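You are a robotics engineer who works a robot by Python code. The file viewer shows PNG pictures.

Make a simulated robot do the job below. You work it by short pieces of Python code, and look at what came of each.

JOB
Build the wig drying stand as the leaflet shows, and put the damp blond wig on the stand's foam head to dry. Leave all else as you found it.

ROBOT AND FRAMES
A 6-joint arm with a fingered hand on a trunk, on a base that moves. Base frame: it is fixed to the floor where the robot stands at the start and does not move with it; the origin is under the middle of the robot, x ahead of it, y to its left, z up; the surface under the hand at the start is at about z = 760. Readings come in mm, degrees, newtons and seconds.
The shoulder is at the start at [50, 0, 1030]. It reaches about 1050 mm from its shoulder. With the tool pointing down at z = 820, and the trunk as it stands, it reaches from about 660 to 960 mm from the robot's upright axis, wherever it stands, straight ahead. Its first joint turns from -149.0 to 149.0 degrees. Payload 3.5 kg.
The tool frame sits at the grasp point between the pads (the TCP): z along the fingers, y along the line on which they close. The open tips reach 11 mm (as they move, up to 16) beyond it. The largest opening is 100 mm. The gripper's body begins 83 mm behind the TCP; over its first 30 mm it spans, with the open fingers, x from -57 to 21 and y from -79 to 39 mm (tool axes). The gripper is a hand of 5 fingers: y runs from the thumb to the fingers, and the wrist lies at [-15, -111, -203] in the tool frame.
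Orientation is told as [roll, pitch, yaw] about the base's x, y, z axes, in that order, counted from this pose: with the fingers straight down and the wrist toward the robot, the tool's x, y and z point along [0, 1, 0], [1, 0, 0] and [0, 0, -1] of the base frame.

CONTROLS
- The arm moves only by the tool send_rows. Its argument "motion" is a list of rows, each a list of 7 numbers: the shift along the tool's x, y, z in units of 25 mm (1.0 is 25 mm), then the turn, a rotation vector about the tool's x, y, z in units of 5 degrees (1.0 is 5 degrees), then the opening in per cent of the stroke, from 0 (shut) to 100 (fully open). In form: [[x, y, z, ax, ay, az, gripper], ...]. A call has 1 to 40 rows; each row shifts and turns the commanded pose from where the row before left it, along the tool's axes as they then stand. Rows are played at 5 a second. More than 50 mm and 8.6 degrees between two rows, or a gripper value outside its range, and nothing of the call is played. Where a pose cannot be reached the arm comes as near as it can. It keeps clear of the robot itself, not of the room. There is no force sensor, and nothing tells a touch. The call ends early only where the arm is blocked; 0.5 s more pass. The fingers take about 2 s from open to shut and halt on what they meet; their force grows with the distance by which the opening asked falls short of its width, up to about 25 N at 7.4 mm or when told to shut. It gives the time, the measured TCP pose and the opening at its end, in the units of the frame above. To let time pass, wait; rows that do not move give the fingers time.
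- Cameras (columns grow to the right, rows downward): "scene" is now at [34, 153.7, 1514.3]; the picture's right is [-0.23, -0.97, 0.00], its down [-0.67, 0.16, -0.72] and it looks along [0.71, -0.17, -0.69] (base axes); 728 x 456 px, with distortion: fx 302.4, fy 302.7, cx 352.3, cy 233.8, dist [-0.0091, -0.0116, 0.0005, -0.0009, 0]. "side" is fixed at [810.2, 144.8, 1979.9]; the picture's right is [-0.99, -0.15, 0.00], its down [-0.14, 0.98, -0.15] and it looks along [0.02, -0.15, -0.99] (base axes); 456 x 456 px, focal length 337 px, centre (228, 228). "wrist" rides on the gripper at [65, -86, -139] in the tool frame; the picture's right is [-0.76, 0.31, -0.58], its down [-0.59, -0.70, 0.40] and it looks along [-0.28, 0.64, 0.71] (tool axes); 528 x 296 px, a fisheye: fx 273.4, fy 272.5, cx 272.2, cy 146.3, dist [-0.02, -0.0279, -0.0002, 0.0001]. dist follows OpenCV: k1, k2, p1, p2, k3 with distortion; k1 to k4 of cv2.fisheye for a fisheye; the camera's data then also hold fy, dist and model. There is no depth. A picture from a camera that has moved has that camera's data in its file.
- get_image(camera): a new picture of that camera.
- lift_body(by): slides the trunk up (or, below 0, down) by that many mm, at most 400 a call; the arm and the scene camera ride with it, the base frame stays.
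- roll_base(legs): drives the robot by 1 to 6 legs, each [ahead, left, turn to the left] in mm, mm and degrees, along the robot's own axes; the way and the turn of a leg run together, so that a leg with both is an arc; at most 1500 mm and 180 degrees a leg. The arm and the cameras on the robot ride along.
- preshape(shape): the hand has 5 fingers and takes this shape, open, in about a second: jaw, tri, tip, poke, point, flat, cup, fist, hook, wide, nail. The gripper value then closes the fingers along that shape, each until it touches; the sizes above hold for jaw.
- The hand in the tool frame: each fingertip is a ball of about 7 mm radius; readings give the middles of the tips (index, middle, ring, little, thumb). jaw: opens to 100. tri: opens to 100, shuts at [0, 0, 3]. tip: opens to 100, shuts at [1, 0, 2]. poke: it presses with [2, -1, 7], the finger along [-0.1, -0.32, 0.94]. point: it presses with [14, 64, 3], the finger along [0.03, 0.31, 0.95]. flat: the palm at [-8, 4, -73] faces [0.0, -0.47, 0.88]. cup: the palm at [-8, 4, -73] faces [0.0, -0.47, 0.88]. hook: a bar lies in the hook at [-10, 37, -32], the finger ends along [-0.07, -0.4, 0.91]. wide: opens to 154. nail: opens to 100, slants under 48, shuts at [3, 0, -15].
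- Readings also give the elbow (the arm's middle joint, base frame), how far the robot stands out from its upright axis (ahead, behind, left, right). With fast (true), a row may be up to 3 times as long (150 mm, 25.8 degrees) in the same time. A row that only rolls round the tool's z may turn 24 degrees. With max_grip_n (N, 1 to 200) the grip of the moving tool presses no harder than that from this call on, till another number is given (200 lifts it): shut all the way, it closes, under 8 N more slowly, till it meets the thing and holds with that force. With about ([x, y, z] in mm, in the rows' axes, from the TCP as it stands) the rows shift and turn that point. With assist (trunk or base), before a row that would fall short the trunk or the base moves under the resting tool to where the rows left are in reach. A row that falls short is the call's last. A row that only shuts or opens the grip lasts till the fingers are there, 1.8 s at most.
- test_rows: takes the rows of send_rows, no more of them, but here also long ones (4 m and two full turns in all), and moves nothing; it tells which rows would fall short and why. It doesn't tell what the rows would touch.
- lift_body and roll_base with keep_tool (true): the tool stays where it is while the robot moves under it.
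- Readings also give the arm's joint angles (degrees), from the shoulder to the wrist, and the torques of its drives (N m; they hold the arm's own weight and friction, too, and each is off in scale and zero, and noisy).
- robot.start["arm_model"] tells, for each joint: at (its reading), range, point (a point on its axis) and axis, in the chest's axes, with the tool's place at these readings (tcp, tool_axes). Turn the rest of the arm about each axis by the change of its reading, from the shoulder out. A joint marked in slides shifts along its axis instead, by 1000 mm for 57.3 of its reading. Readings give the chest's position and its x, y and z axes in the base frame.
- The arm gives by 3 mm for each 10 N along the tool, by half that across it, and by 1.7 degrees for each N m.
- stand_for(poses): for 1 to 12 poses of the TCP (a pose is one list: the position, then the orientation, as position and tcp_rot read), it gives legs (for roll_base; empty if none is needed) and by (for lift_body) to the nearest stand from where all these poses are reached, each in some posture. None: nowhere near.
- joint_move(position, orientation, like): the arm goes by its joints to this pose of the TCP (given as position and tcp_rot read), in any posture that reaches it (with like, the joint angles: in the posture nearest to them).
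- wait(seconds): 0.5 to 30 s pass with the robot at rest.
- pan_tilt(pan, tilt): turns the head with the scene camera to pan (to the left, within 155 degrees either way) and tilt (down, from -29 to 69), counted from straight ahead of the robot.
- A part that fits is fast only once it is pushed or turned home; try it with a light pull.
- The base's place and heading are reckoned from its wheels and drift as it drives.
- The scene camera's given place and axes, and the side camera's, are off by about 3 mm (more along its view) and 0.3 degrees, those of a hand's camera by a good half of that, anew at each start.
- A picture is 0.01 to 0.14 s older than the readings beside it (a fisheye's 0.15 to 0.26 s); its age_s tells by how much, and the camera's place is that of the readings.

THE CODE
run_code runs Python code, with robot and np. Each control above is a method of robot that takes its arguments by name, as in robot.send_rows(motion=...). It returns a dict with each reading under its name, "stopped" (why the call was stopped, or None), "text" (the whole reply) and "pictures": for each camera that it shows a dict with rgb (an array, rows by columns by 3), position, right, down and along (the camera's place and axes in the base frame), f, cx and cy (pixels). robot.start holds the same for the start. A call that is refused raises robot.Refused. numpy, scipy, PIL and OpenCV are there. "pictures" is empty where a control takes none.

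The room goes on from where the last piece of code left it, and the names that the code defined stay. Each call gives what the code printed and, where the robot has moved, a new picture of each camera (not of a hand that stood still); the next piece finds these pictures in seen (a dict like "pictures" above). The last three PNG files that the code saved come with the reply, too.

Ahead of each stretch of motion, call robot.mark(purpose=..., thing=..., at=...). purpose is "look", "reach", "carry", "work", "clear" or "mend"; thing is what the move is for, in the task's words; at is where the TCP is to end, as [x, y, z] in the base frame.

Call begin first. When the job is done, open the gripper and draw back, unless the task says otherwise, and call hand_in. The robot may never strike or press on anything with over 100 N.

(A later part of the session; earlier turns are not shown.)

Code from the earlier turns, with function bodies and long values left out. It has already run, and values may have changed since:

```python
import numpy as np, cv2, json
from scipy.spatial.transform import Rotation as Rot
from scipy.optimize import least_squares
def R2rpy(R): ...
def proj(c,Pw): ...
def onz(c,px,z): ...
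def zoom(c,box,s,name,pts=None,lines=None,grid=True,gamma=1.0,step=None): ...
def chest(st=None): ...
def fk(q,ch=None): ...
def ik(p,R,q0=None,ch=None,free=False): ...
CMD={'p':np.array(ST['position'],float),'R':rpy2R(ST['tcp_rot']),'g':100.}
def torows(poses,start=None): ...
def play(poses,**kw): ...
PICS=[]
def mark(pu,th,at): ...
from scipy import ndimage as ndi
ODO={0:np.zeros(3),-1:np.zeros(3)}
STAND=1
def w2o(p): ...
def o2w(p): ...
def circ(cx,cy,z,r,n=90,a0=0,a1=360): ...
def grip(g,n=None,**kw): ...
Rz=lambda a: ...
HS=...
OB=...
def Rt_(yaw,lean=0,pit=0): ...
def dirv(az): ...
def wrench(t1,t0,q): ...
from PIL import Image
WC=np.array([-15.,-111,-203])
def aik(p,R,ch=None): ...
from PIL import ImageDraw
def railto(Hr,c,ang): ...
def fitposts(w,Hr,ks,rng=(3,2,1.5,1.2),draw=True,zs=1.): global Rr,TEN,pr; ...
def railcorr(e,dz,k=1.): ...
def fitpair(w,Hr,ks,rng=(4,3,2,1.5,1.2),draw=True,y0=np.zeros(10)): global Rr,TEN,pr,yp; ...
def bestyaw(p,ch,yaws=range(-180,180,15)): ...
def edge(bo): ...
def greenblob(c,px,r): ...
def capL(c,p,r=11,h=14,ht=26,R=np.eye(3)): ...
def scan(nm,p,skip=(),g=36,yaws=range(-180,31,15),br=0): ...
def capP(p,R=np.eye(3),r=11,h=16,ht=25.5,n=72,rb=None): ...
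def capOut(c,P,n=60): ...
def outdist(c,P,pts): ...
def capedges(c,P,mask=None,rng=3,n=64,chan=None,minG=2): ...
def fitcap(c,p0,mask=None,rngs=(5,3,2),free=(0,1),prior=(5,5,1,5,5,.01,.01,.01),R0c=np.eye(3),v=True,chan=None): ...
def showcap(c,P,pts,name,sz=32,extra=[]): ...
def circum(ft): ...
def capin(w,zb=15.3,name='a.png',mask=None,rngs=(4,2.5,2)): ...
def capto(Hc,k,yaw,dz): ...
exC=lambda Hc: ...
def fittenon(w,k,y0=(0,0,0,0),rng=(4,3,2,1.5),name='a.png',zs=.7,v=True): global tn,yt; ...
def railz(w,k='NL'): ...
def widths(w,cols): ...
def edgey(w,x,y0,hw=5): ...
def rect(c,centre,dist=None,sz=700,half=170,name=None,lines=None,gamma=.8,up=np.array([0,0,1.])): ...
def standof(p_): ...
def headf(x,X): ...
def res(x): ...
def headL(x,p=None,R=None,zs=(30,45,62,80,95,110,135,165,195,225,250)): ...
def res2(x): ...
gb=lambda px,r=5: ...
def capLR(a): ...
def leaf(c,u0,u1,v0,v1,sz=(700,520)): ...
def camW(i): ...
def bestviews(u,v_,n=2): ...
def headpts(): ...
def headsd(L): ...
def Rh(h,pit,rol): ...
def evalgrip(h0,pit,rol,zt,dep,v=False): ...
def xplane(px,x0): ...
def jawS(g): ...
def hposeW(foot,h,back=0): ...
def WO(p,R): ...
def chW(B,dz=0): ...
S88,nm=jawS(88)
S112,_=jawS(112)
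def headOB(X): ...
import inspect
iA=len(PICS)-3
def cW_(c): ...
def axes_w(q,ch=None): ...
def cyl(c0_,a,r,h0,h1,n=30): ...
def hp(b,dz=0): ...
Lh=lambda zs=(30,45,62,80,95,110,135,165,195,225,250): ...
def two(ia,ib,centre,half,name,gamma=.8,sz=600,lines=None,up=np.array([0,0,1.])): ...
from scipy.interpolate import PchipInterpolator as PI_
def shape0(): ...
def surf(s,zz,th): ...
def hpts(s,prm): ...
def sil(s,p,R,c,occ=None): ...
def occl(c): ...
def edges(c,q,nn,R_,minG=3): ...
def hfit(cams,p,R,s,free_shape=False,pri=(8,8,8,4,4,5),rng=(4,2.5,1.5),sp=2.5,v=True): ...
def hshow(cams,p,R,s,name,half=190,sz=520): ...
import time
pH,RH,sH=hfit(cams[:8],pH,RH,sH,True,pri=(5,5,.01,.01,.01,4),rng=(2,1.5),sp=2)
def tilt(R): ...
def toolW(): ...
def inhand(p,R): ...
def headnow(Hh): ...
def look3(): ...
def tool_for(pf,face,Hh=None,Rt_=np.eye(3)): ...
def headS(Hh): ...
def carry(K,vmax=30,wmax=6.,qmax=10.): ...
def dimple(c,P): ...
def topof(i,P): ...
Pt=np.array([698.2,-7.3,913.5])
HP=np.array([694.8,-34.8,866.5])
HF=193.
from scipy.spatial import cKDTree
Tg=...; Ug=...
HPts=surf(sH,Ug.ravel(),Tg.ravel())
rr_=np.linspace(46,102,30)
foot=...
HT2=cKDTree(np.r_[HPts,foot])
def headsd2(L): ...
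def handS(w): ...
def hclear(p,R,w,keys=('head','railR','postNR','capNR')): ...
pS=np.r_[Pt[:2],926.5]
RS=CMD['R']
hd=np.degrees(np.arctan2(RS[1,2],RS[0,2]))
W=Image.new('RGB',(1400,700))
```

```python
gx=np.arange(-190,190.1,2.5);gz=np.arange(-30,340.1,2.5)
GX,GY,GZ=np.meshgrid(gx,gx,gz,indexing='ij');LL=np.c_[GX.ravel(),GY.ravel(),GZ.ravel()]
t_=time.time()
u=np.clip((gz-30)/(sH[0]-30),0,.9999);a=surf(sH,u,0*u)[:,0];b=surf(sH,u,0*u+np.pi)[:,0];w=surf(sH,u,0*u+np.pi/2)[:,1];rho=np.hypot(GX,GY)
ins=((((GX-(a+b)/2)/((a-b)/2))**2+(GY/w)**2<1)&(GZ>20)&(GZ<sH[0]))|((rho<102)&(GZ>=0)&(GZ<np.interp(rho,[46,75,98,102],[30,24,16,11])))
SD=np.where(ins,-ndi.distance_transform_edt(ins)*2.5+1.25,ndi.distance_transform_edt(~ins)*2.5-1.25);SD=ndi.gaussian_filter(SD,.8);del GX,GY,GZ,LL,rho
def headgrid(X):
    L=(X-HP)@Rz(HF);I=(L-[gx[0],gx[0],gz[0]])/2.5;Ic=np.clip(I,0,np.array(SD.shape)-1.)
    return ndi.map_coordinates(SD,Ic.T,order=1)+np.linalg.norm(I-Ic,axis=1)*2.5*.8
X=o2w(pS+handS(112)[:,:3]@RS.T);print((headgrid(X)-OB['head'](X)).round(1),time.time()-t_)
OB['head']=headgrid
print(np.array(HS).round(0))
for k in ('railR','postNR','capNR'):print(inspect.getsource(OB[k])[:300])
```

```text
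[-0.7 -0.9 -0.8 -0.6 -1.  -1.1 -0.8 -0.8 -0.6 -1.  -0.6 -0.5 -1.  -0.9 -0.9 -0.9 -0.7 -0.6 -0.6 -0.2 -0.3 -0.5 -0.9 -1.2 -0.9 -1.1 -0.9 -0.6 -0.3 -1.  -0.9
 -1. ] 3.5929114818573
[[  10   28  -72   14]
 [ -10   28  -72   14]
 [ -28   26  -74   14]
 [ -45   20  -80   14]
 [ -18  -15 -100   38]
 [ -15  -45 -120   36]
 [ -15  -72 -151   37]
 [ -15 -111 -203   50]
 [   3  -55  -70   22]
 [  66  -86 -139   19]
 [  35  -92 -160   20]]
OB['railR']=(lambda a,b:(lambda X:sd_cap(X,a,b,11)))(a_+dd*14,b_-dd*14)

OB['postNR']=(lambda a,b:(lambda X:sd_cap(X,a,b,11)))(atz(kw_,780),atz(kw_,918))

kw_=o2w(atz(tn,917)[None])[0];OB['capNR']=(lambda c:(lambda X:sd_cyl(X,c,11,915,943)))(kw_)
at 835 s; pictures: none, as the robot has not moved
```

```python
from scipy.sparse import lil_matrix
JI=[0,1,3,4,5,6]
def q7(v):q=np.zeros(7);q[JI]=v;return q
qS,e=ik(pS+[0,0,3],RS);print(qS.round(1),e)
pW=w2o(np.array([862,-345,950.]));RW=Rt_(-92-ODO[STAND][2]);print(aik(pW,RW));qW=aik(pW,RW)[1][0];qW,e=ik(pW,RW,qW);print(qW.round(1),e)
CH=chest()
def allS(q,w):
    p,R,pts=fk(q,CH);S=handS(w);X=p+S[:,:3]@R.T;a,b=pts[1],pts[5];d=np.linalg.norm(b-a);ts=np.array([70,110,150,200,260.])
    return p,R,o2w(np.r_[X,b+(a-b)*(ts/d)[:,None]]),np.r_[S[:,3],50,50,62,62,62]
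KEYS=['head','railR','postNR','capNR','capFR','postFR','railL','capNL','disc']
N=30
def wof(i):return np.interp(i,[0,10,20],[122,122,100])
def optpath(Q0,mh,mo,iters=40):
    def res(v):
        Q=np.r_[qS[JI][None],v.reshape(-1,6),qW[JI][None]];out=[];PP=[];XX=[]
        for i in range(N+1):
            p,R,X,r_=allS(q7(Q[i]),wof(i));PP.append(np.r_[p,p+R@WC]);XX.append(X)
        XX=np.array(XX);F=XX[1:N].reshape(-1,3);n=XX.shape[1]
        D=[OB[k](F).reshape(N-1,n)-r_ for k in KEYS];ii=np.arange(1,N)
        c1=np.clip(mh(ii)[:,None]-D[0],0,None);c2=np.clip(mo(ii)[:,None]-np.min(D[1:],0),0,None)
        lim=np.c_[np.clip(1.0-Q[1:N,2],0,None)*30]
        PP=np.array(PP);acc=np.c_[np.diff(Q,2,axis=0)*[1,1,10,.5,.7,.5],np.diff(PP,2,axis=0)*.25]*2.5
        vel=np.c_[np.diff(Q,axis=0)*[1,1,10,.5,.7,.5],np.diff(PP,axis=0)*.25]*(np.interp(np.arange(N),[0,8,14],[1.3,.7,.3]))[:,None]
        return np.r_[np.c_[c1*2,c2*2,lim].ravel(),acc.ravel(),vel.ravel()]
    v0=Q0[1:N].ravel();m=len(res(v0));n=37;Sp=lil_matrix((m,len(v0)),dtype=int);k=2*n+1;o=0
    for i in range(N-1):Sp[i*k:(i+1)*k,i*6:i*6+6]=1
    o=(N-1)*k
    for i in range(N-1):Sp[o+i*12:o+i*12+12,max(0,i-1)*6:min(N-1,i+2)*6]=1
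    o+=(N-1)*12
    for i in range(N):Sp[o+i*12:o+i*12+12,max(0,i-1)*6:min(N-1,i+1)*6]=1
    r=least_squares(res,v0,jac_sparsity=Sp,max_nfev=iters,diff_step=None,x_scale=np.tile([1,1,.1,2,2,2],N-1));print('cost',r.cost)
    return np.r_[qS[JI][None],r.x.reshape(-1,6),qW[JI][None]]
def report(Q):
    for i,q in enumerate(Q):
        p,R,X,r_=allS(q7(q),wof(i));D={k:(OB[k](X)-r_) for k in KEYS};ko=min(KEYS[1:],key=lambda k:D[k].min());nn=nm+['bm']*5
        print(i,q.round(0).astype(int),o2w(p).round(0).astype(int),R2rpy(R).round(0).astype(int),'head',round(D['head'].min()),nn[D['head'].argmin()],ko,round(D[ko].min()),nn[D[ko].argmin()])
# first guess: back out while turning clockwise and rising
def gp(b,dh,up,side=0):
    c_=w2o(HP);Rr=Rz(dh);p=c_+Rr@(pS-c_-dirv(hd)*b+dirv(hd+90)*side)+[0,0,up];return ik(p,Rr@RS,qS)[0][JI]
kn=[qS[JI],gp(25,-5,10,8),gp(55,-10,35,12),gp(90,-8,85,10),gp(110,-5,140,0),qW[JI]]
Q0=PI_([0,3,6,10,14,N],np.array(kn))(np.arange(N+1))
t_=time.time();mh=lambda i:np.interp(i,[0,3,8,14],[5,9,14,35]);mo=lambda i:np.interp(i,[0,8,14],[15,17,40])
Q1=optpath(Q0,mh,mo);print(time.time()-t_);report(Q1)
```

```text
[ 30.1  57.8   0.    4.1 -76.8  73.6 131.8] 6.158857291023507e-13
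[(array([  19.5,   85.7,    0. ,   16. ,  143.7,   75.9, -101.8]), np.float64(20.295988098163605)), (array([ 19.5,  85.7,   0. ,  16. , -36.3, -75.9,  78.2]), np.float64(29.819599095538365))]
[ 19.5  85.8   0.   16.  -36.3 -76.   78.1] 4.961247019320721e-14
cost 511.4559319073818
13.741002559661865
0 [ 30  58   4 -77  74 132] [696 -41 930] [ 83 -12 -10] head 0 palm railR 16 b3
1 [ 31  57   4 -74  75 133] [689 -49 938] [ 86 -12 -12] head 6 l0 railR 20 palm
2 [ 32  56   3 -72  76 135] [681 -56 944] [ 90 -10 -14] head 8 l0 postNR 17 palm
3 [ 33  55   3 -70  77 137] [672 -62 950] [ 94  -8 -16] head 9 i1 postNR 16 palm
4 [ 34  55   3 -68  78 140] [663 -70 958] [ 98  -6 -17] head 10 i1 postNR 16 palm
5 [ 35  54   2 -66  79 142] [655 -78 969] [102  -5 -18] head 10 i1 railR 15 palm
6 [ 36  54   2 -63  81 144] [649 -87 984] [105  -5 -19] head 12 i1 railR 17 palm
7 [ 36  55   2 -61  82 145] [ 645  -96 1001] [109  -6 -20] head 13 m1 capNR 16 palm
8 [ 37  55   2 -58  83 146] [ 642 -105 1019] [112  -7 -21] head 17 t1 capNR 18 palm
9 [ 37  56   2 -55  84 147] [ 642 -115 1037] [114  -8 -23] head 19 t1 capNR 20 l0
10 [ 37  57   2 -53  83 147] [ 645 -129 1052] [116  -9 -25] head 22 t1 capNR 25 palm
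11 [ 38  58   2 -50  81 147] [ 653 -146 1063] [118  -8 -28] head 25 t1 capNR 28 palm
12 [ 38  59   2 -48  77 147] [ 664 -163 1071] [118  -7 -32] head 28 t1 capNR 32 palm
13 [ 38  61   2 -46  73 146] [ 679 -182 1076] [118  -6 -36] head 32 t1 capNR 36 palm
14 [ 37  62   2 -44  67 144] [ 698 -201 1077] [116  -5 -41] head 39 t1 capNR 42 palm
15 [ 37  64   2 -43  60 142] [ 719 -221 1075] [113  -3 -46] head 52 t1 capNR 47 b2
16 [ 36  65   3 -42  52 139] [ 741 -240 1071] [109  -2 -51] head 71 t1 capNR 51 b2
17 [ 35  67   3 -41  44 136] [ 764 -260 1065] [105  -1 -56] head 94 t1 capNR 55 b3
18 [ 34  69   4 -40  36 132] [ 786 -278 1056] [ 99   0 -61] head 115 t.7 capNR 57 b3
19 [ 33  70   4 -39  27 128] [ 806 -296 1047] [ 93   1 -66] head 118 bm capNR 60 wrist
20 [ 31  72   5 -38  17 124] [ 825 -313 1036] [ 86   1 -70] head 107 bm capNR 61 wrist
21 [ 30  74   6 -37   8 120] [ 841 -327 1025] [ 79   1 -75] head 97 bm capNR 66 wrist
22 [ 29  76   7 -36  -2 115] [ 855 -340 1013] [ 71   0 -78] head 87 bm capNR 77 wrist
23 [ 28  78   8 -35 -11 110] [ 865 -350 1001] [ 63   0 -81] head 76 bm capNR 91 wrist
24 [ 26  80   9 -35 -21 106] [ 873 -357  990] [ 55   0 -83] head 65 bm capNR 109 wrist
25 [ 25  81  10 -35 -30 101] [ 877 -361  979] [ 46  -1 -85] head 55 bm capNR 126 bm
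26 [ 24  82  11 -34 -40  96] [ 878 -363  970] [ 37  -1 -86] head 49 bm capFR 137 t.7
27 [ 23  84  12 -34 -49  92] [ 877 -362  962] [ 28  -1 -87] head 44 bm capFR 135 t.7
28 [ 22  85  13 -35 -58  87] [ 874 -359  956] [ 19  -1 -88] head 40 bm capFR 130 t.7
29 [ 21  85  15 -35 -67  83] [ 868 -353  952] [  9  -1 -88] head 35 bm capFR 124 t.7
30 [ 20  86  16 -36 -76  78] [ 862 -345  950] [  0   0 -88] head 30 bm capFR 116 t.7
at 835 s; pictures: none, as the robot has not moved
```

```python
oz=ODO[STAND][2]
for yw in (-92,-45,-2):
    print('yaw',yw)
    for nme,P,dy in (('pre',(868,-345,950),0),('pick',(868,-345,815),0),('lift',(868,-345,1100),0),('behind',(820,-8,1230),15),('over',(690,-36,1230),15),('on',(695,-35,1155),15),('high',(695,-35,1300),15)):
        p=w2o(np.array(P,float));R=Rt_(yw+dy-oz);s_=aik(p,R);q=s_[1][0] if abs(s_[1][0][4])<100 else s_[0][0]
        _,_,X,r_=allS(q,100);print('  ',nme,q.round(0),[round(m) for _,m in s_],'head',round((OB['head'](X)-r_).min()),'capFR',round((OB['capFR'](X)-r_).min()),'leaf',round((OB['leaflet'](X)-r_).min()))
```

```text
yaw -92
   pre [ 19.  86.   0.  16. -36. -76.  78.] [20, 27] head 29 capFR 117 leaf 234
   pick [ 19.  76.   0.  18. -38. -68.  85.] [14, 14] head -8 capFR 52 leaf 170
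   lift [ 19.  97.   0.  17. -35. -85.  72.] [19, 24] head 106 capFR 191 leaf 311
   behind [  -7.  109.    0.   12.  -38. -101.   73.] [14, 14] head 113 capFR 286 leaf 345
   over [  -5.  113.    0.    5.  -38. -104.   69.] [11, 11] head 84 capFR 306 leaf 458
   on [ -5. 106.   0.   3. -37. -98.  74.] [17, 17] head 20 capFR 238 leaf 416
   high [  -5.  119.    0.    7.  -39. -109.   66.] [6, 6] head 140 capFR 370 leaf 490
yaw -45
   pre [ 25.  85.   0.  13. -15. -51.  26.] [-1, 47] head 68 capFR 128 leaf 277
   pick [ 25.  75.   0.  14. -18. -41.  30.] [2, 37] head 39 capFR 55 leaf 219
   lift [ 25.  98.   0.  13. -13. -63.  22.] [-3, 40] head 145 capFR 199 leaf 341
   behind [ -1. 111.   0.   8. -19. -79.  29.] [3, 27] head 97 capFR 292 leaf 312
   over [  2. 116.   0.   1. -17. -83.  25.] [1, 12] head 82 capFR 298 leaf 423
   on [  2. 108.   0.  -0. -17. -75.  27.] [-2, -2] head 18 capFR 229 leaf 381
   high [  2. 123.   0.   3. -16. -89.  23.] [0, 15] head 139 capFR 363 leaf 456
yaw -2
   pre [ 31.  86.   0.  14.  21. -54. -37.] [5, 48] head 121 capFR 168 leaf 242
   pick [ 31.  75.   0.  15.  25. -45. -43.] [9, 35] head 96 capFR 100 leaf 194
   lift [ 31.  97.   0.  14.  19. -65. -33.] [3, 41] head 182 capFR 227 leaf 305
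   behind [  7. 111.   0.   8.  12. -76. -19.] [-4, 27] head 86 capFR 308 leaf 300
   over [ 12. 116.   0.   2.  15. -82. -23.] [-1, 17] head 80 capFR 303 leaf 411
   on [ 12. 108.   0.   0.  15. -74. -25.] [-1, 3] head 16 capFR 235 leaf 368
   high [ 12. 122.   0.   4.  15. -88. -21.] [-1, 16] head 138 capFR 368 leaf 444
at 835 s; pictures: none, as the robot has not moved
```

```python
pW=w2o(np.array([850,-345,960.]));RW=Rt_(-2-oz);qW=aik(pW,RW)[1][0];qW,e=ik(pW,RW,qW);print(qW.round(1),e)
Q0=Q1.copy();Q0[14:]=Q1[14:]+(qW[JI]-Q1[-1])*(np.linspace(0,1,N-13)**1.5)[:,None]
Q2=optpath(Q0,mh,mo,60);report(Q2)
from scipy.interpolate import CubicSpline
def retime(Q,ws):
    f=CubicSpline(np.arange(len(Q)),Q);u=np.linspace(0,len(Q)-1,241);P=[fk(q7(f(t)),CH)[:2] for t in u];qq=f(u)
    vm=np.interp(u,[0,5,10,15],[12,16,28,45]);wm=np.interp(u,[0,5,10,15],[4,5,7,11])
    d=np.array([max(np.linalg.norm(P[i+1][0]-P[i][0])/vm[i],np.degrees(Rot.from_matrix(P[i+1][1]@P[i][1].T).magnitude())/wm[i],np.abs(qq[i+1]-qq[i]).max()/12) for i in range(240)])
    S=np.r_[0,np.cumsum(d)];n=int(np.ceil(S[-1]+1.5));wt=np.ones(n);wt[[0,-1]]=.45;wt[[1,-2]]=.8;ts=np.interp(np.cumsum(wt)/wt.sum()*S[-1],S,u)
    return [(*fk(q7(f(t)),CH)[:2],float(ws(t))) for t in ts],ts
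psR,tsR=retime(Q2,lambda t:np.interp(t,[0,12,22],[81,81,65]));print(len(psR),tsR.round(1))
rows=torows([(pS,RS,0),(pS+[0,0,3],RS,81)]+psR);t=robot.test_rows(motion=rows);print(t['text'][:400])
```

```text
[ 32.   86.3   0.   13.3  21.6 -55.2 -37.8] 4.79103212783951e-13
cost 470.2163829307727
0 [ 30  58   4 -77  74 132] [696 -41 930] [ 83 -12 -10] head 0 palm railR 16 b3
1 [ 31  57   4 -74  75 133] [689 -49 938] [ 87 -12 -12] head 6 l0 railR 19 palm
2 [ 32  56   3 -72  76 134] [681 -55 944] [ 90 -11 -14] head 8 l0 postNR 18 palm
3 [ 33  55   3 -70  77 137] [673 -62 950] [ 94  -9 -15] head 9 i1 postNR 16 palm
4 [ 34  54   3 -68  78 139] [664 -69 957] [ 98  -7 -17] head 10 i1 postNR 16 palm
5 [ 35  54   3 -65  80 142] [656 -77 967] [102  -6 -18] head 10 i1 railR 15 palm
6 [ 35  54   2 -62  81 143] [650 -85 981] [106  -6 -19] head 12 i1 railR 16 palm
7 [ 36  54   2 -59  83 144] [644 -94 998] [110  -7 -21] head 13 m1 capNR 17 palm
8 [ 36  54   2 -55  85 145] [ 640 -103 1016] [114  -8 -22] head 17 m1 capNR 18 palm
9 [ 36  55   2 -52  86 144] [ 638 -114 1034] [117 -10 -24] head 21 t1 capNR 20 l0
10 [ 36  55   2 -48  86 143] [ 638 -127 1050] [119 -12 -28] head 23 t1 capNR 24 palm
11 [ 36  56   2 -44  84 141] [ 643 -144 1063] [121 -13 -32] head 25 t1 capNR 28 palm
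12 [ 36  57   2 -40  81 139] [ 651 -163 1072] [122 -14 -38] head 28 t1 capNR 32 palm
13 [ 36  58   2 -36  77 135] [ 664 -183 1078] [122 -14 -44] head 31 t1 capNR 37 palm
14 [ 36  59   2 -33  73 130] [ 679 -203 1081] [120 -14 -50] head 39 t1 capNR 42 palm
15 [ 35  60   2 -29  67 124] [ 697 -225 1080] [117 -14 -56] head 52 t1 capNR 45 b2
16 [ 35  62   3 -26  60 116] [ 717 -246 1077] [113 -15 -62] head 71 t1 capNR 47 b2
17 [ 34  63   3 -22  53 109] [ 738 -267 1072] [107 -16 -68] head 96 t1 capNR 48 b3
18 [ 34  65   3 -19  46 100] [ 758 -288 1064] [101 -17 -72] head 117 t.7 capNR 49 b3
19 [ 33  67   4 -15  38  91] [ 778 -307 1055] [ 93 -19 -75] head 117 cam capNR 51 wrist
20 [ 32  69   4 -12  30  81] [ 796 -324 1044] [ 85 -21 -76] head 114 bm capNR 48 wrist
21 [32 71  5 -8 22 71] [ 812 -339 1032] [ 75 -23 -76] head 108 bm capNR 52 wrist
22 [31 73  6 -5 14 60] [ 826 -351 1020] [ 65 -24 -73] head 105 bm capNR 62 wrist
23 [31 75  6 -1  5 49] [ 838 -360 1008] [ 54 -25 -69] head 102 bm capNR 76 wrist
24 [31 77  7  3 -3 37] [ 847 -365  996] [ 43 -25 -62] head 101 bm capNR 94 wrist
25 [ 31  79   8   7 -12  25] [ 853 -367  986] [ 32 -23 -54] head 101 bm capNR 114 wrist
26 [ 31  81   9  10 -20  13] [ 857 -367  977] [ 23 -20 -44] head 104 bm capNR 135 bm
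27 [ 31  83  10  13 -29   1] [ 858 -363  969] [ 14 -16 -34] head 110 bm railR 147 t1
28 [ 32  84  11  16 -38 -12] [ 857 -358  964] [  7 -11 -23] head 117 bm railR 148 t1
29 [ 32  85  12  19 -46 -25] [ 854 -352  961] [  3  -5 -11] head 122 bm railR 151 t1
30 [ 32  86  13  22 -55 -38] [ 850 -345  960] [0 0 2] head 129 bm railR 155 t1
30 [ 0.4  1.1  2.1  3.1  4.1  5.1  6.1  7.   8.   9.1 10.4 11.8 13.2 14.5 15.8 17.1 18.3 19.4 20.5 21.6 22.7 23.7 24.7 25.6 26.6 27.4 28.3 29.  29.7 30. ]
every row is in reach
fingertips at the last pose, as now bent (base frame): [[920.0, -294.0, 958.0], [919.0, -312.0, 955.0], [917.0, -328.0, 958.0], [926.0, -343.0, 980.0], [813.0, -296.0, 957.0]]
at 835 s; pictures: scene, wrist, side
```

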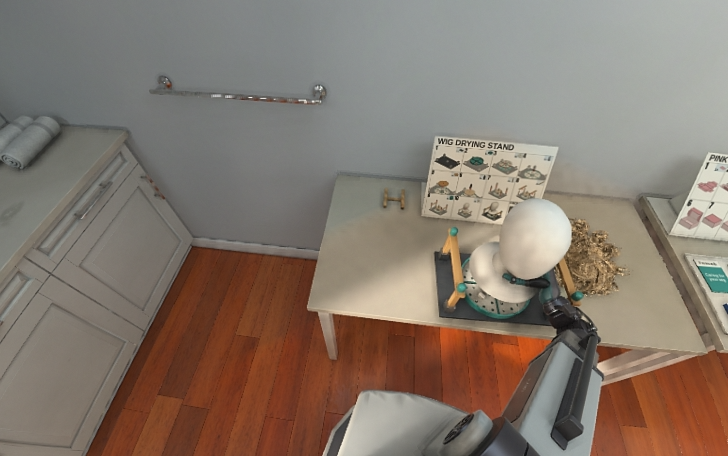

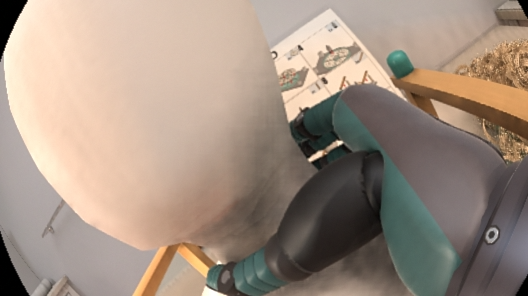

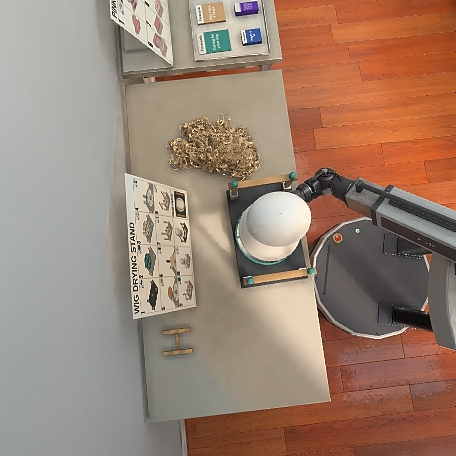

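```python
def camboom(q):
    p,R,pts=fk(q,CH);a,b=pts[1],pts[5];u=(a-b)/np.linalg.norm(a-b);x=p+R@[66,-86,-139]-b;t=max(x@u,70);return round(np.linalg.norm(x-t*u))
print([camboom(q7(q)) for q in Q2],camboom(np.array([0,80,0,5,0,99,95.])))
mark('carry','foam head',pS)
r=play([(pS+[0,0,1.5],RS,0),(pS-[0,0,.7],RS,0)]);print('wrench',wrench(r['joint torques'],np.array([0.63,13.75,-0.9,-14.11,1.12,0.92,-0.05]),r['joint angles']).round(1))
mark('clear','foam head',psR[11][0])
r=grip(81)
cc=look3();p_,R_,_=hfit(cc,np.array([694.6,-35,867.5]),Rz(193),sH,rng=(3,2,1.5));print(p_.round(1),tilt(R_));print(topof(len(PICS)-3,p_+[1,0,275]))
hshow(cc,p_,R_,sH,'a.png')
```

```text
[95, 94, 94, 94, 94, 94, 94, 93, 92, 91, 90, 90, 91, 92, 95, 99, 105, 112, 120, 128, 137, 145, 152, 157, 160, 161, 158, 152, 143, 132, 119] 54
t 835.8 stop None pos [698.1  -9.4 925.9] rot [83.2, -12.2, -10.4] w 96.0 | err [-0.1 -2.1  0.1] [-0.2 -0.1 -0.3] q [30.5, 57.6, 0.0, 4.2, -76.9, 73.7, 131.7] base [87.3, 18.7, 3.2] chz 1208.8
wrench [ 1.1 -3.8  2.  -0.2 -0.   0.3]
t 837.4 stop None pos [697.3  -7.8 926. ] rot [83.3, -11.9, -10.3] w 124.9 | err [-0.9 -0.5  0.2] [-0.1  0.2 -0.2] q [30.4, 57.5, 0.0, 4.2, -76.9, 73.7, 131.8] base [87.3, 18.7, 3.2] chz 1208.7
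tips [[5.9, 68.0, -6.8], [-11.0, 69.7, -3.9], [-27.9, 69.5, -6.8], [-43.0, 64.9, -29.5], [0.6, -71.2, -3.3]]
hfit [-0.8  0.9  0.3  0.2  0.6  4.8] sd [0.3 0.2 0.2 0.1 0.1 0.5] [89, 67, 81] med 0.86
[693.8 -34.1 867.8] (array([ 0.6, -0.2]), np.float64(-162.2))
(array([ 700.1,  -37.2, 1143.5]), array([-0.4, -0.1,  0.2, -0.5]), 2, 3)
at 837 s; pictures: scene, wrist, side, a.png
```

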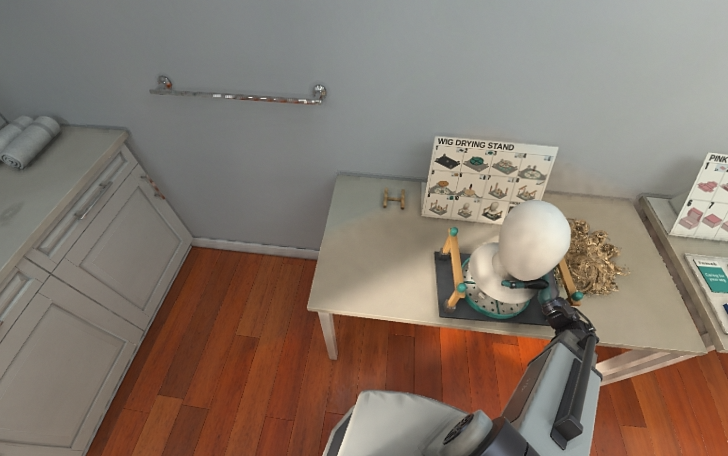

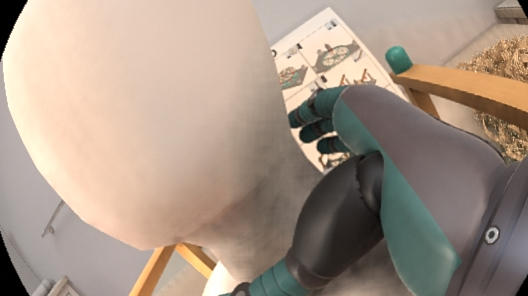

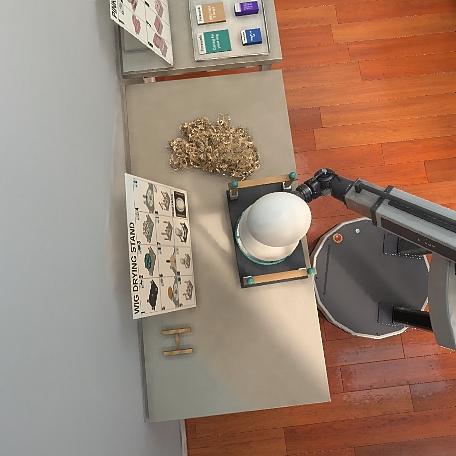

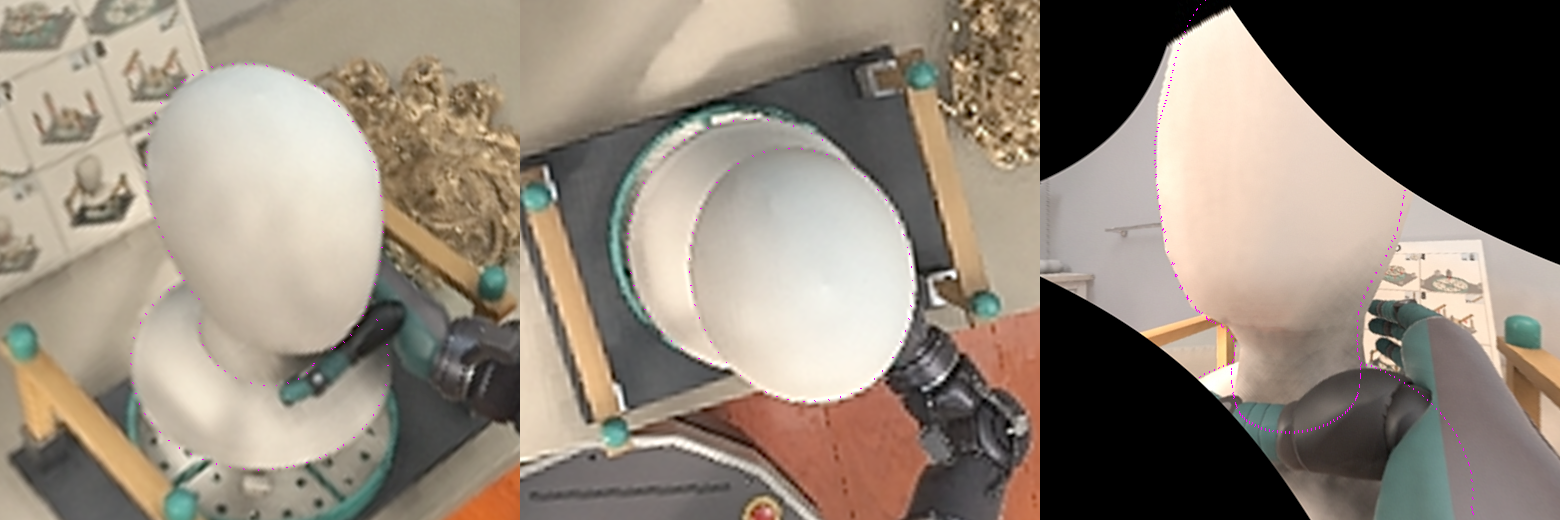

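```python
r=play(psR[:6]);print(r['joint torques'])
cc=look3();p_,R_,_=hfit(cc[:2],np.array([694.2,-34.5,867.8]),Rz(195),sH,rng=(2,1.5));print(p_.round(1),tilt(R_))
W=Image.new('RGB',(1400,700))
for k in (0,1):W.paste(rect(cc[k],np.array([660,-130,940.]),sz=700,half=170,gamma=.7,up=np.array([1.,0,0]) if k else np.array([0,0,1.])),(700*k,0))
W.save('a.png')
```

```text
t 839.6 stop None pos [658.3 -46.6 967.7] rot [102.8, -5.7, -18.3] w 124.7 | err [-1.2  0.1 -0.6] [-0.1 -0.  -0.1] q [35.1, 53.8, 0.0, 2.7, -65.0, 80.1, 142.0] base [87.3, 18.7, 3.2] chz 1208.7
[0.08, 11.82, -0.86, -15.35, 0.95, 0.91, -0.15]
hfit [-0.   0.8 -0.2  0.4  0.8  2.6] sd [0.4 0.3 0.4 0.1 0.1 0.8] [98, 66] med 0.98
[694.2 -33.7 867.6] (array([ 0.8, -0.4]), np.float64(-162.4))
at 840 s; pictures: scene, wrist, side, a.png
```

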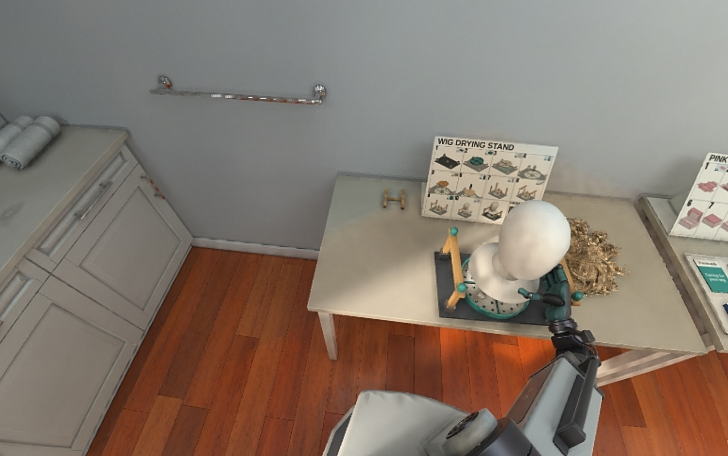

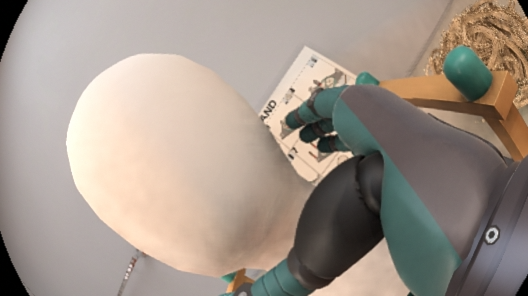

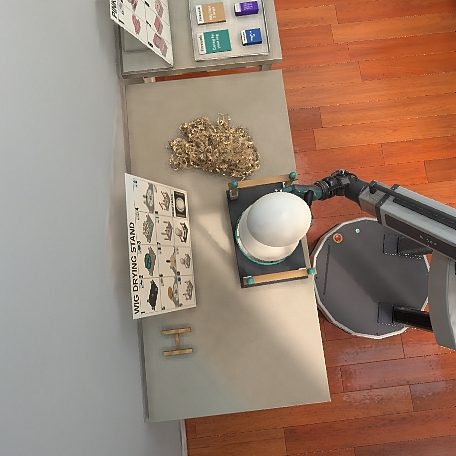

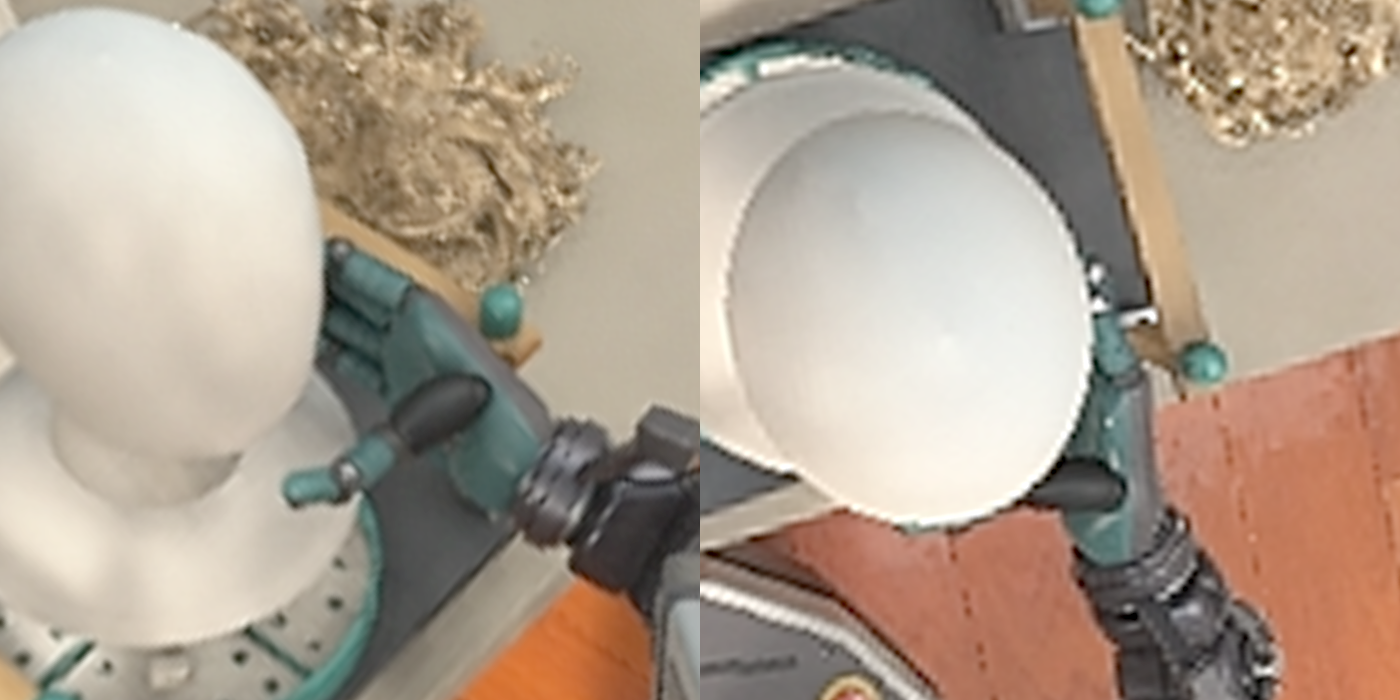

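```python
t=robot.test_rows(motion=torows(psR[6:]));print(t['text'][:100])
mark('reach','wig',w2o(np.array([862,-345,818.])))
r=play(psR[6:],fast=True);print(r['fingertips'])
cc=look3();iW=len(PICS)-3;p_,R_,_=hfit(cc[:2],np.array([694.2,-34.5,867.8]),Rz(195),sH,rng=(2,1.5));print(p_.round(1),tilt(R_))
zoom(cc[2],(0,0,400,296),3,'a.png',pts=[[868,-345,z] for z in (761,800,830,860)])
```

```text
every row is in reach
fingertips at the last pose, as now bent (base frame): [[937.0, -294.0, 967.0]
t 844.9 stop None pos [ 869.  -302.   959.8] rot [-0.1, 0.0, 1.8] w 100.6 | err [-1.9 -1.1 -0.2] [-0.1 -0.   0.1] q [32.2, 86.3, 0.0, 13.3, 21.7, -55.4, -38.2] base [87.3, 18.7, 3.2] chz 1208.7
[[5.4, 55.3, -1.0], [-11.1, 57.1, 3.4], [-27.6, 58.4, 0.2], [-42.3, 53.7, -21.2], [0.0, -58.1, 3.0]]
hfit [-0.7  0.3  0.7  0.4  0.6  1.9] sd [0.3 0.3 0.4 0.1 0.1 0.7] [106, 81] med 1.1
[693.5 -34.2 868.5] (array([ 0.6, -0.4]), np.float64(-163.1))
at 845 s; pictures: scene, wrist, side, a.png
```

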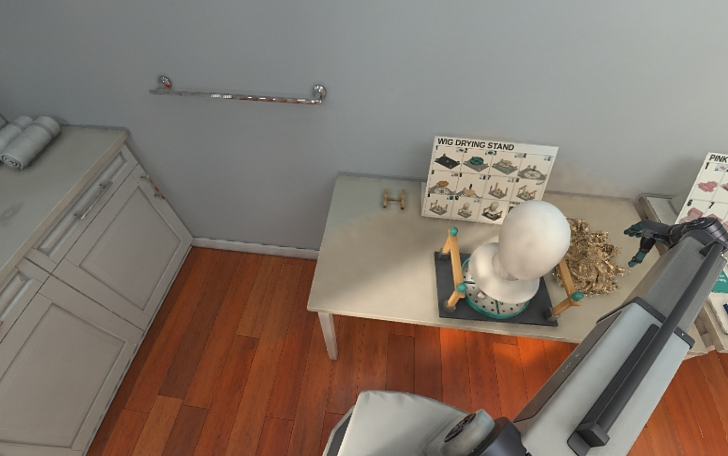

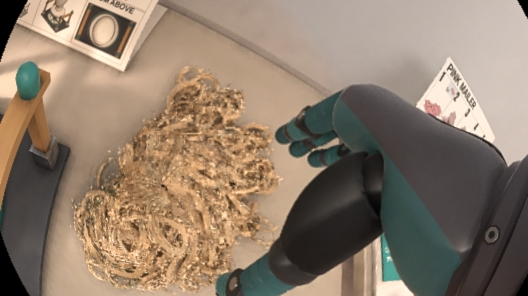

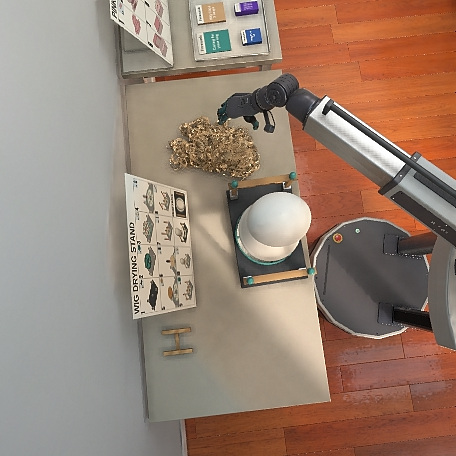

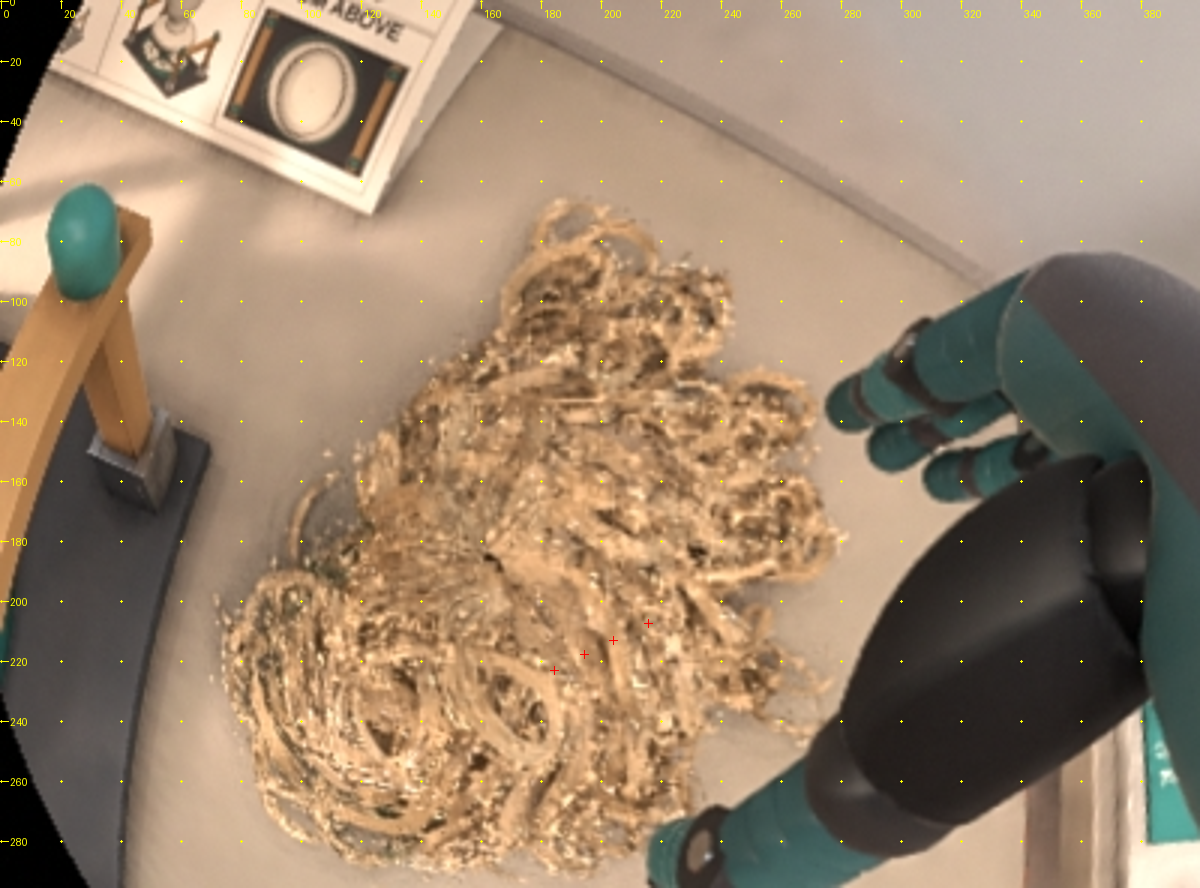

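```python
def topview(c,cx,cy,z,half=170,sz=680,gamma=1.):
    xs=np.linspace(half,-half,sz);Y,X=np.meshgrid(xs,xs);P=np.stack([cx+X,cy+Y,np.full_like(X,z)],-1)
    q=proj(c,P.reshape(-1,3)).reshape(sz,sz,2).astype(np.float32);im=cv2.remap(c['rgb'],q[...,0],q[...,1],cv2.INTER_CUBIC)
    im=Image.fromarray((255*(im/255.)**gamma).astype(np.uint8));d=ImageDraw.Draw(im)
    for x in range(int(np.ceil((cx-half)/50))*50,int(cx+half),50):
        v=(cx+half-x)/2/half*sz;d.line([0,v,8,v],fill=(255,255,0));d.text((10,v-5),str(x),fill=(255,255,0))
        for y in range(int(np.ceil((cy-half)/50))*50,int(cy+half),50):
            u=(cy+half-y)/2/half*sz;d.ellipse([u-1.5,v-1.5,u+1.5,v+1.5],fill=(0,0,255));d.text((u-10,2),str(y),fill=(255,255,0))
    return im
W=Image.new('RGB',(1360,1360))
for k,(c_,cx,cy) in enumerate(((cc[2],890,-330),(cc[1],890,-330),(camW(34),930,-470),(camW(2),930,-470))):W.paste(topview(c_,cx,cy,830,190),(k%2*680,k//2*680))
W.save('a.png')
print([onz(cc[2],(163,186),z).round() for z in (790,810,830,850)])
print([onz(camW(34),(165,177),z).round() for z in (790,810,830,850)])
```

```text
[array([ 884., -296.,  790.]), array([ 876., -295.,  810.]), array([ 869., -293.,  830.]), array([ 861., -292.,  850.])]
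[array([ 944., -507.,  790.]), array([ 935., -506.,  810.]), array([ 927., -506.,  830.]), array([ 918., -506.,  850.])]
at 845 s; pictures: a.png
```

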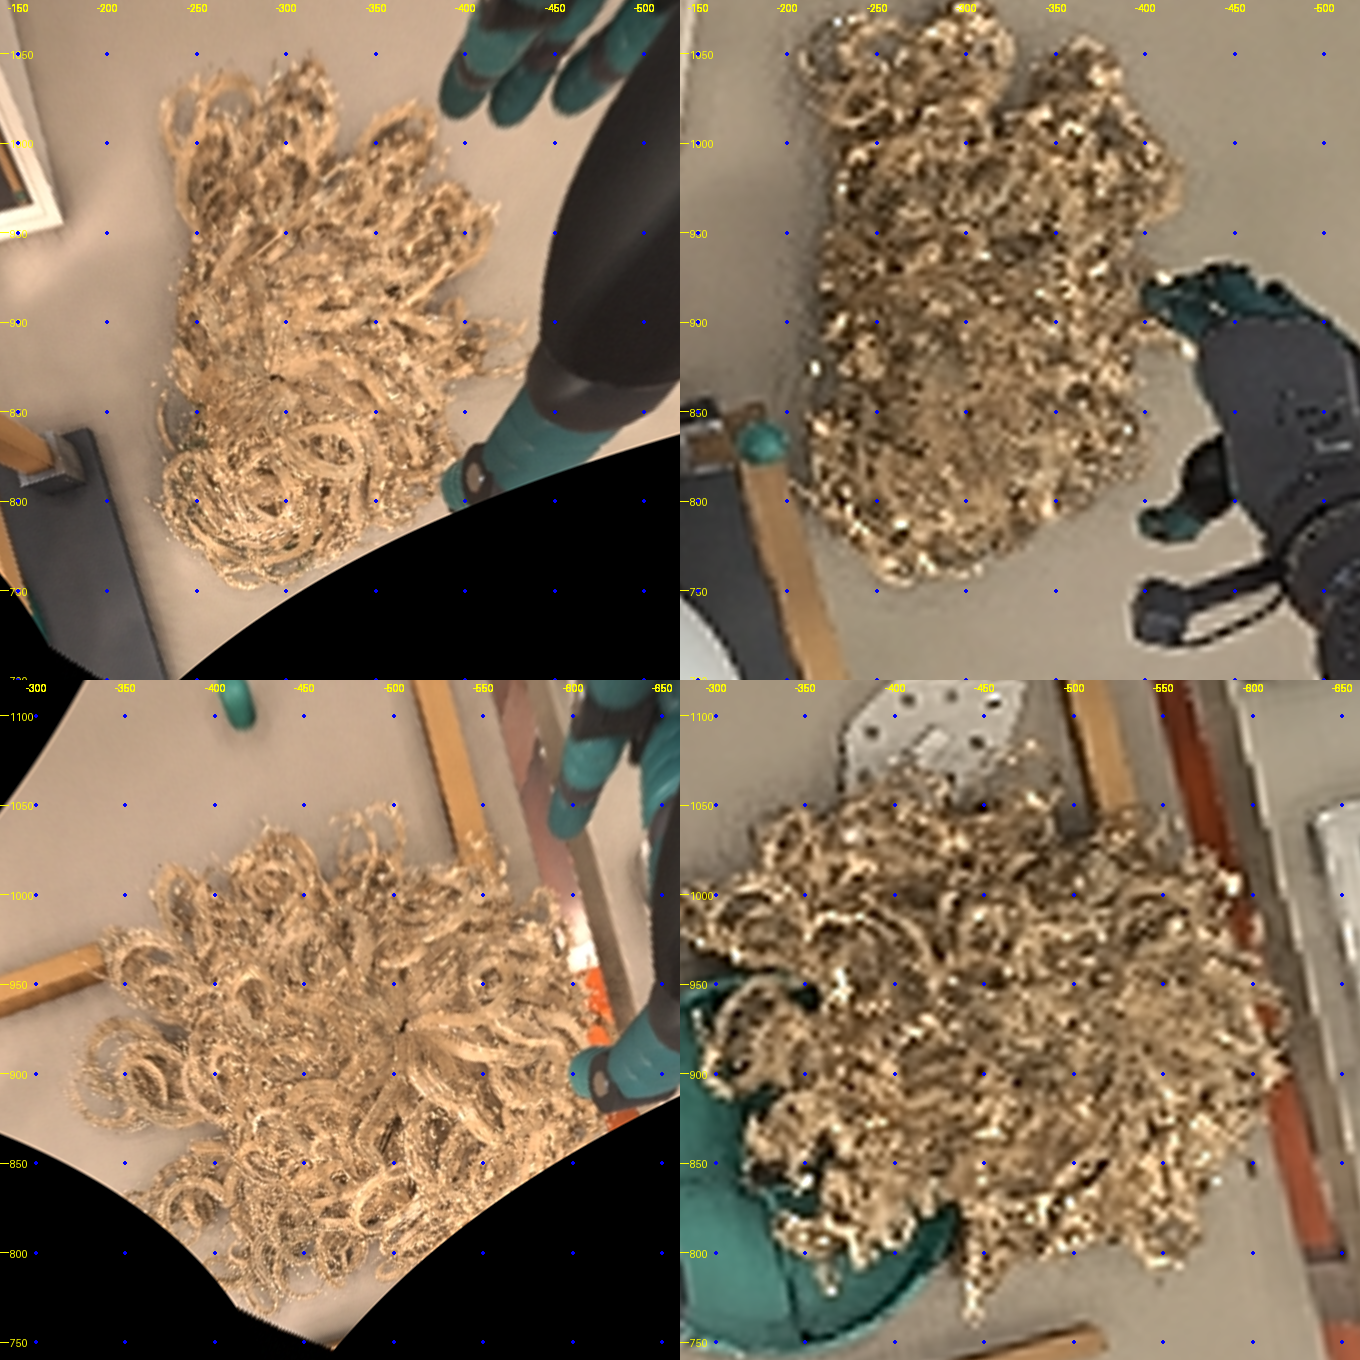

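```python
def camAny(i):
    return cW_(PICS[i]) if PICS[i]['st']['time_s']>803 else camW(i)
Pw=np.array([870,-294,830.]);cand=[]
for i,c_ in enumerate(PICS):
    if c_['cam']!='wrist' or c_['st']['time_s']<118:continue
    cw_=camAny(i);d=Pw-cw_['position'];D=np.linalg.norm(d)
    if d@cw_['along']/D<.45 or D>520:continue
    x,y=proj(cw_,[Pw])[0]
    if 15<x<520 and 10<y<286 and not (x>225 and y>85+max(0,(280-x)*3)):cand.append((i,round(D),round(c_['st']['time_s']),cw_['position'].round().tolist()))
print(cand)
sel=[c_[0] for c_ in sorted(cand,key=lambda c_:c_[1])][:12]
W=Image.new('RGB',(1600,1200))
for k,i in enumerate(sel):
    im=rect(camAny(i),Pw,sz=400,half=140,lines=[np.array([Pw-[0,0,69],Pw])],gamma=1.2);ImageDraw.Draw(im).text((5,5),str(i),fill=(255,255,0));W.paste(im,(k%4*400,k//4*400))
W.save('a.png')
```

```text
[(217, 404, 624, [523.0, -91.0, 865.0]), (220, 412, 626, [511.0, -94.0, 856.0]), (223, 409, 626, [512.0, -97.0, 851.0]), (226, 407, 627, [514.0, -98.0, 834.0]), (248, 348, 668, [777.0, -84.0, 1091.0]), (251, 341, 669, [775.0, -86.0, 1083.0]), (252, 330, 670, [777.0, -85.0, 1069.0]), (253, 321, 672, [776.0, -85.0, 1054.0]), (254, 320, 673, [776.0, -84.0, 1053.0]), (289, 325, 757, [744.0, -157.0, 1096.0]), (290, 319, 758, [743.0, -157.0, 1089.0]), (291, 308, 760, [740.0, -159.0, 1075.0]), (292, 305, 761, [740.0, -158.0, 1070.0]), (293, 310, 762, [741.0, -159.0, 1077.0]), (294, 304, 766, [740.0, -159.0, 1069.0]), (303, 353, 786, [864.0, -59.0, 1093.0]), (304, 352, 787, [869.0, -54.0, 1087.0]), (305, 343, 788, [870.0, -57.0, 1078.0]), (306, 344, 789, [867.0, -56.0, 1079.0]), (307, 341, 790, [870.0, -57.0, 1076.0]), (309, 341, 793, [870.0, -55.0, 1074.0]), (310, 334, 797, [869.0, -57.0, 1066.0]), (350, 378, 826, [567.0, -144.0, 1001.0]), (353, 374, 827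, [567.0, -146.0, 992.0]), (356, 372, 828, [567.0, -146.0, 986.0]), (359, 379, 830, [566.0, -145.0, 1001.0]), (365, 372, 834, [566.0, -144.0, 983.0]), (368, 374, 835, [568.0, -145.0, 993.0]), (371, 372, 837, [568.0, -145.0, 988.0]), (374, 403, 840, [517.0, -184.0, 992.0]), (377, 286, 845, [766.0, -275.0, 1096.0])]
at 845 s; pictures: a.png
```

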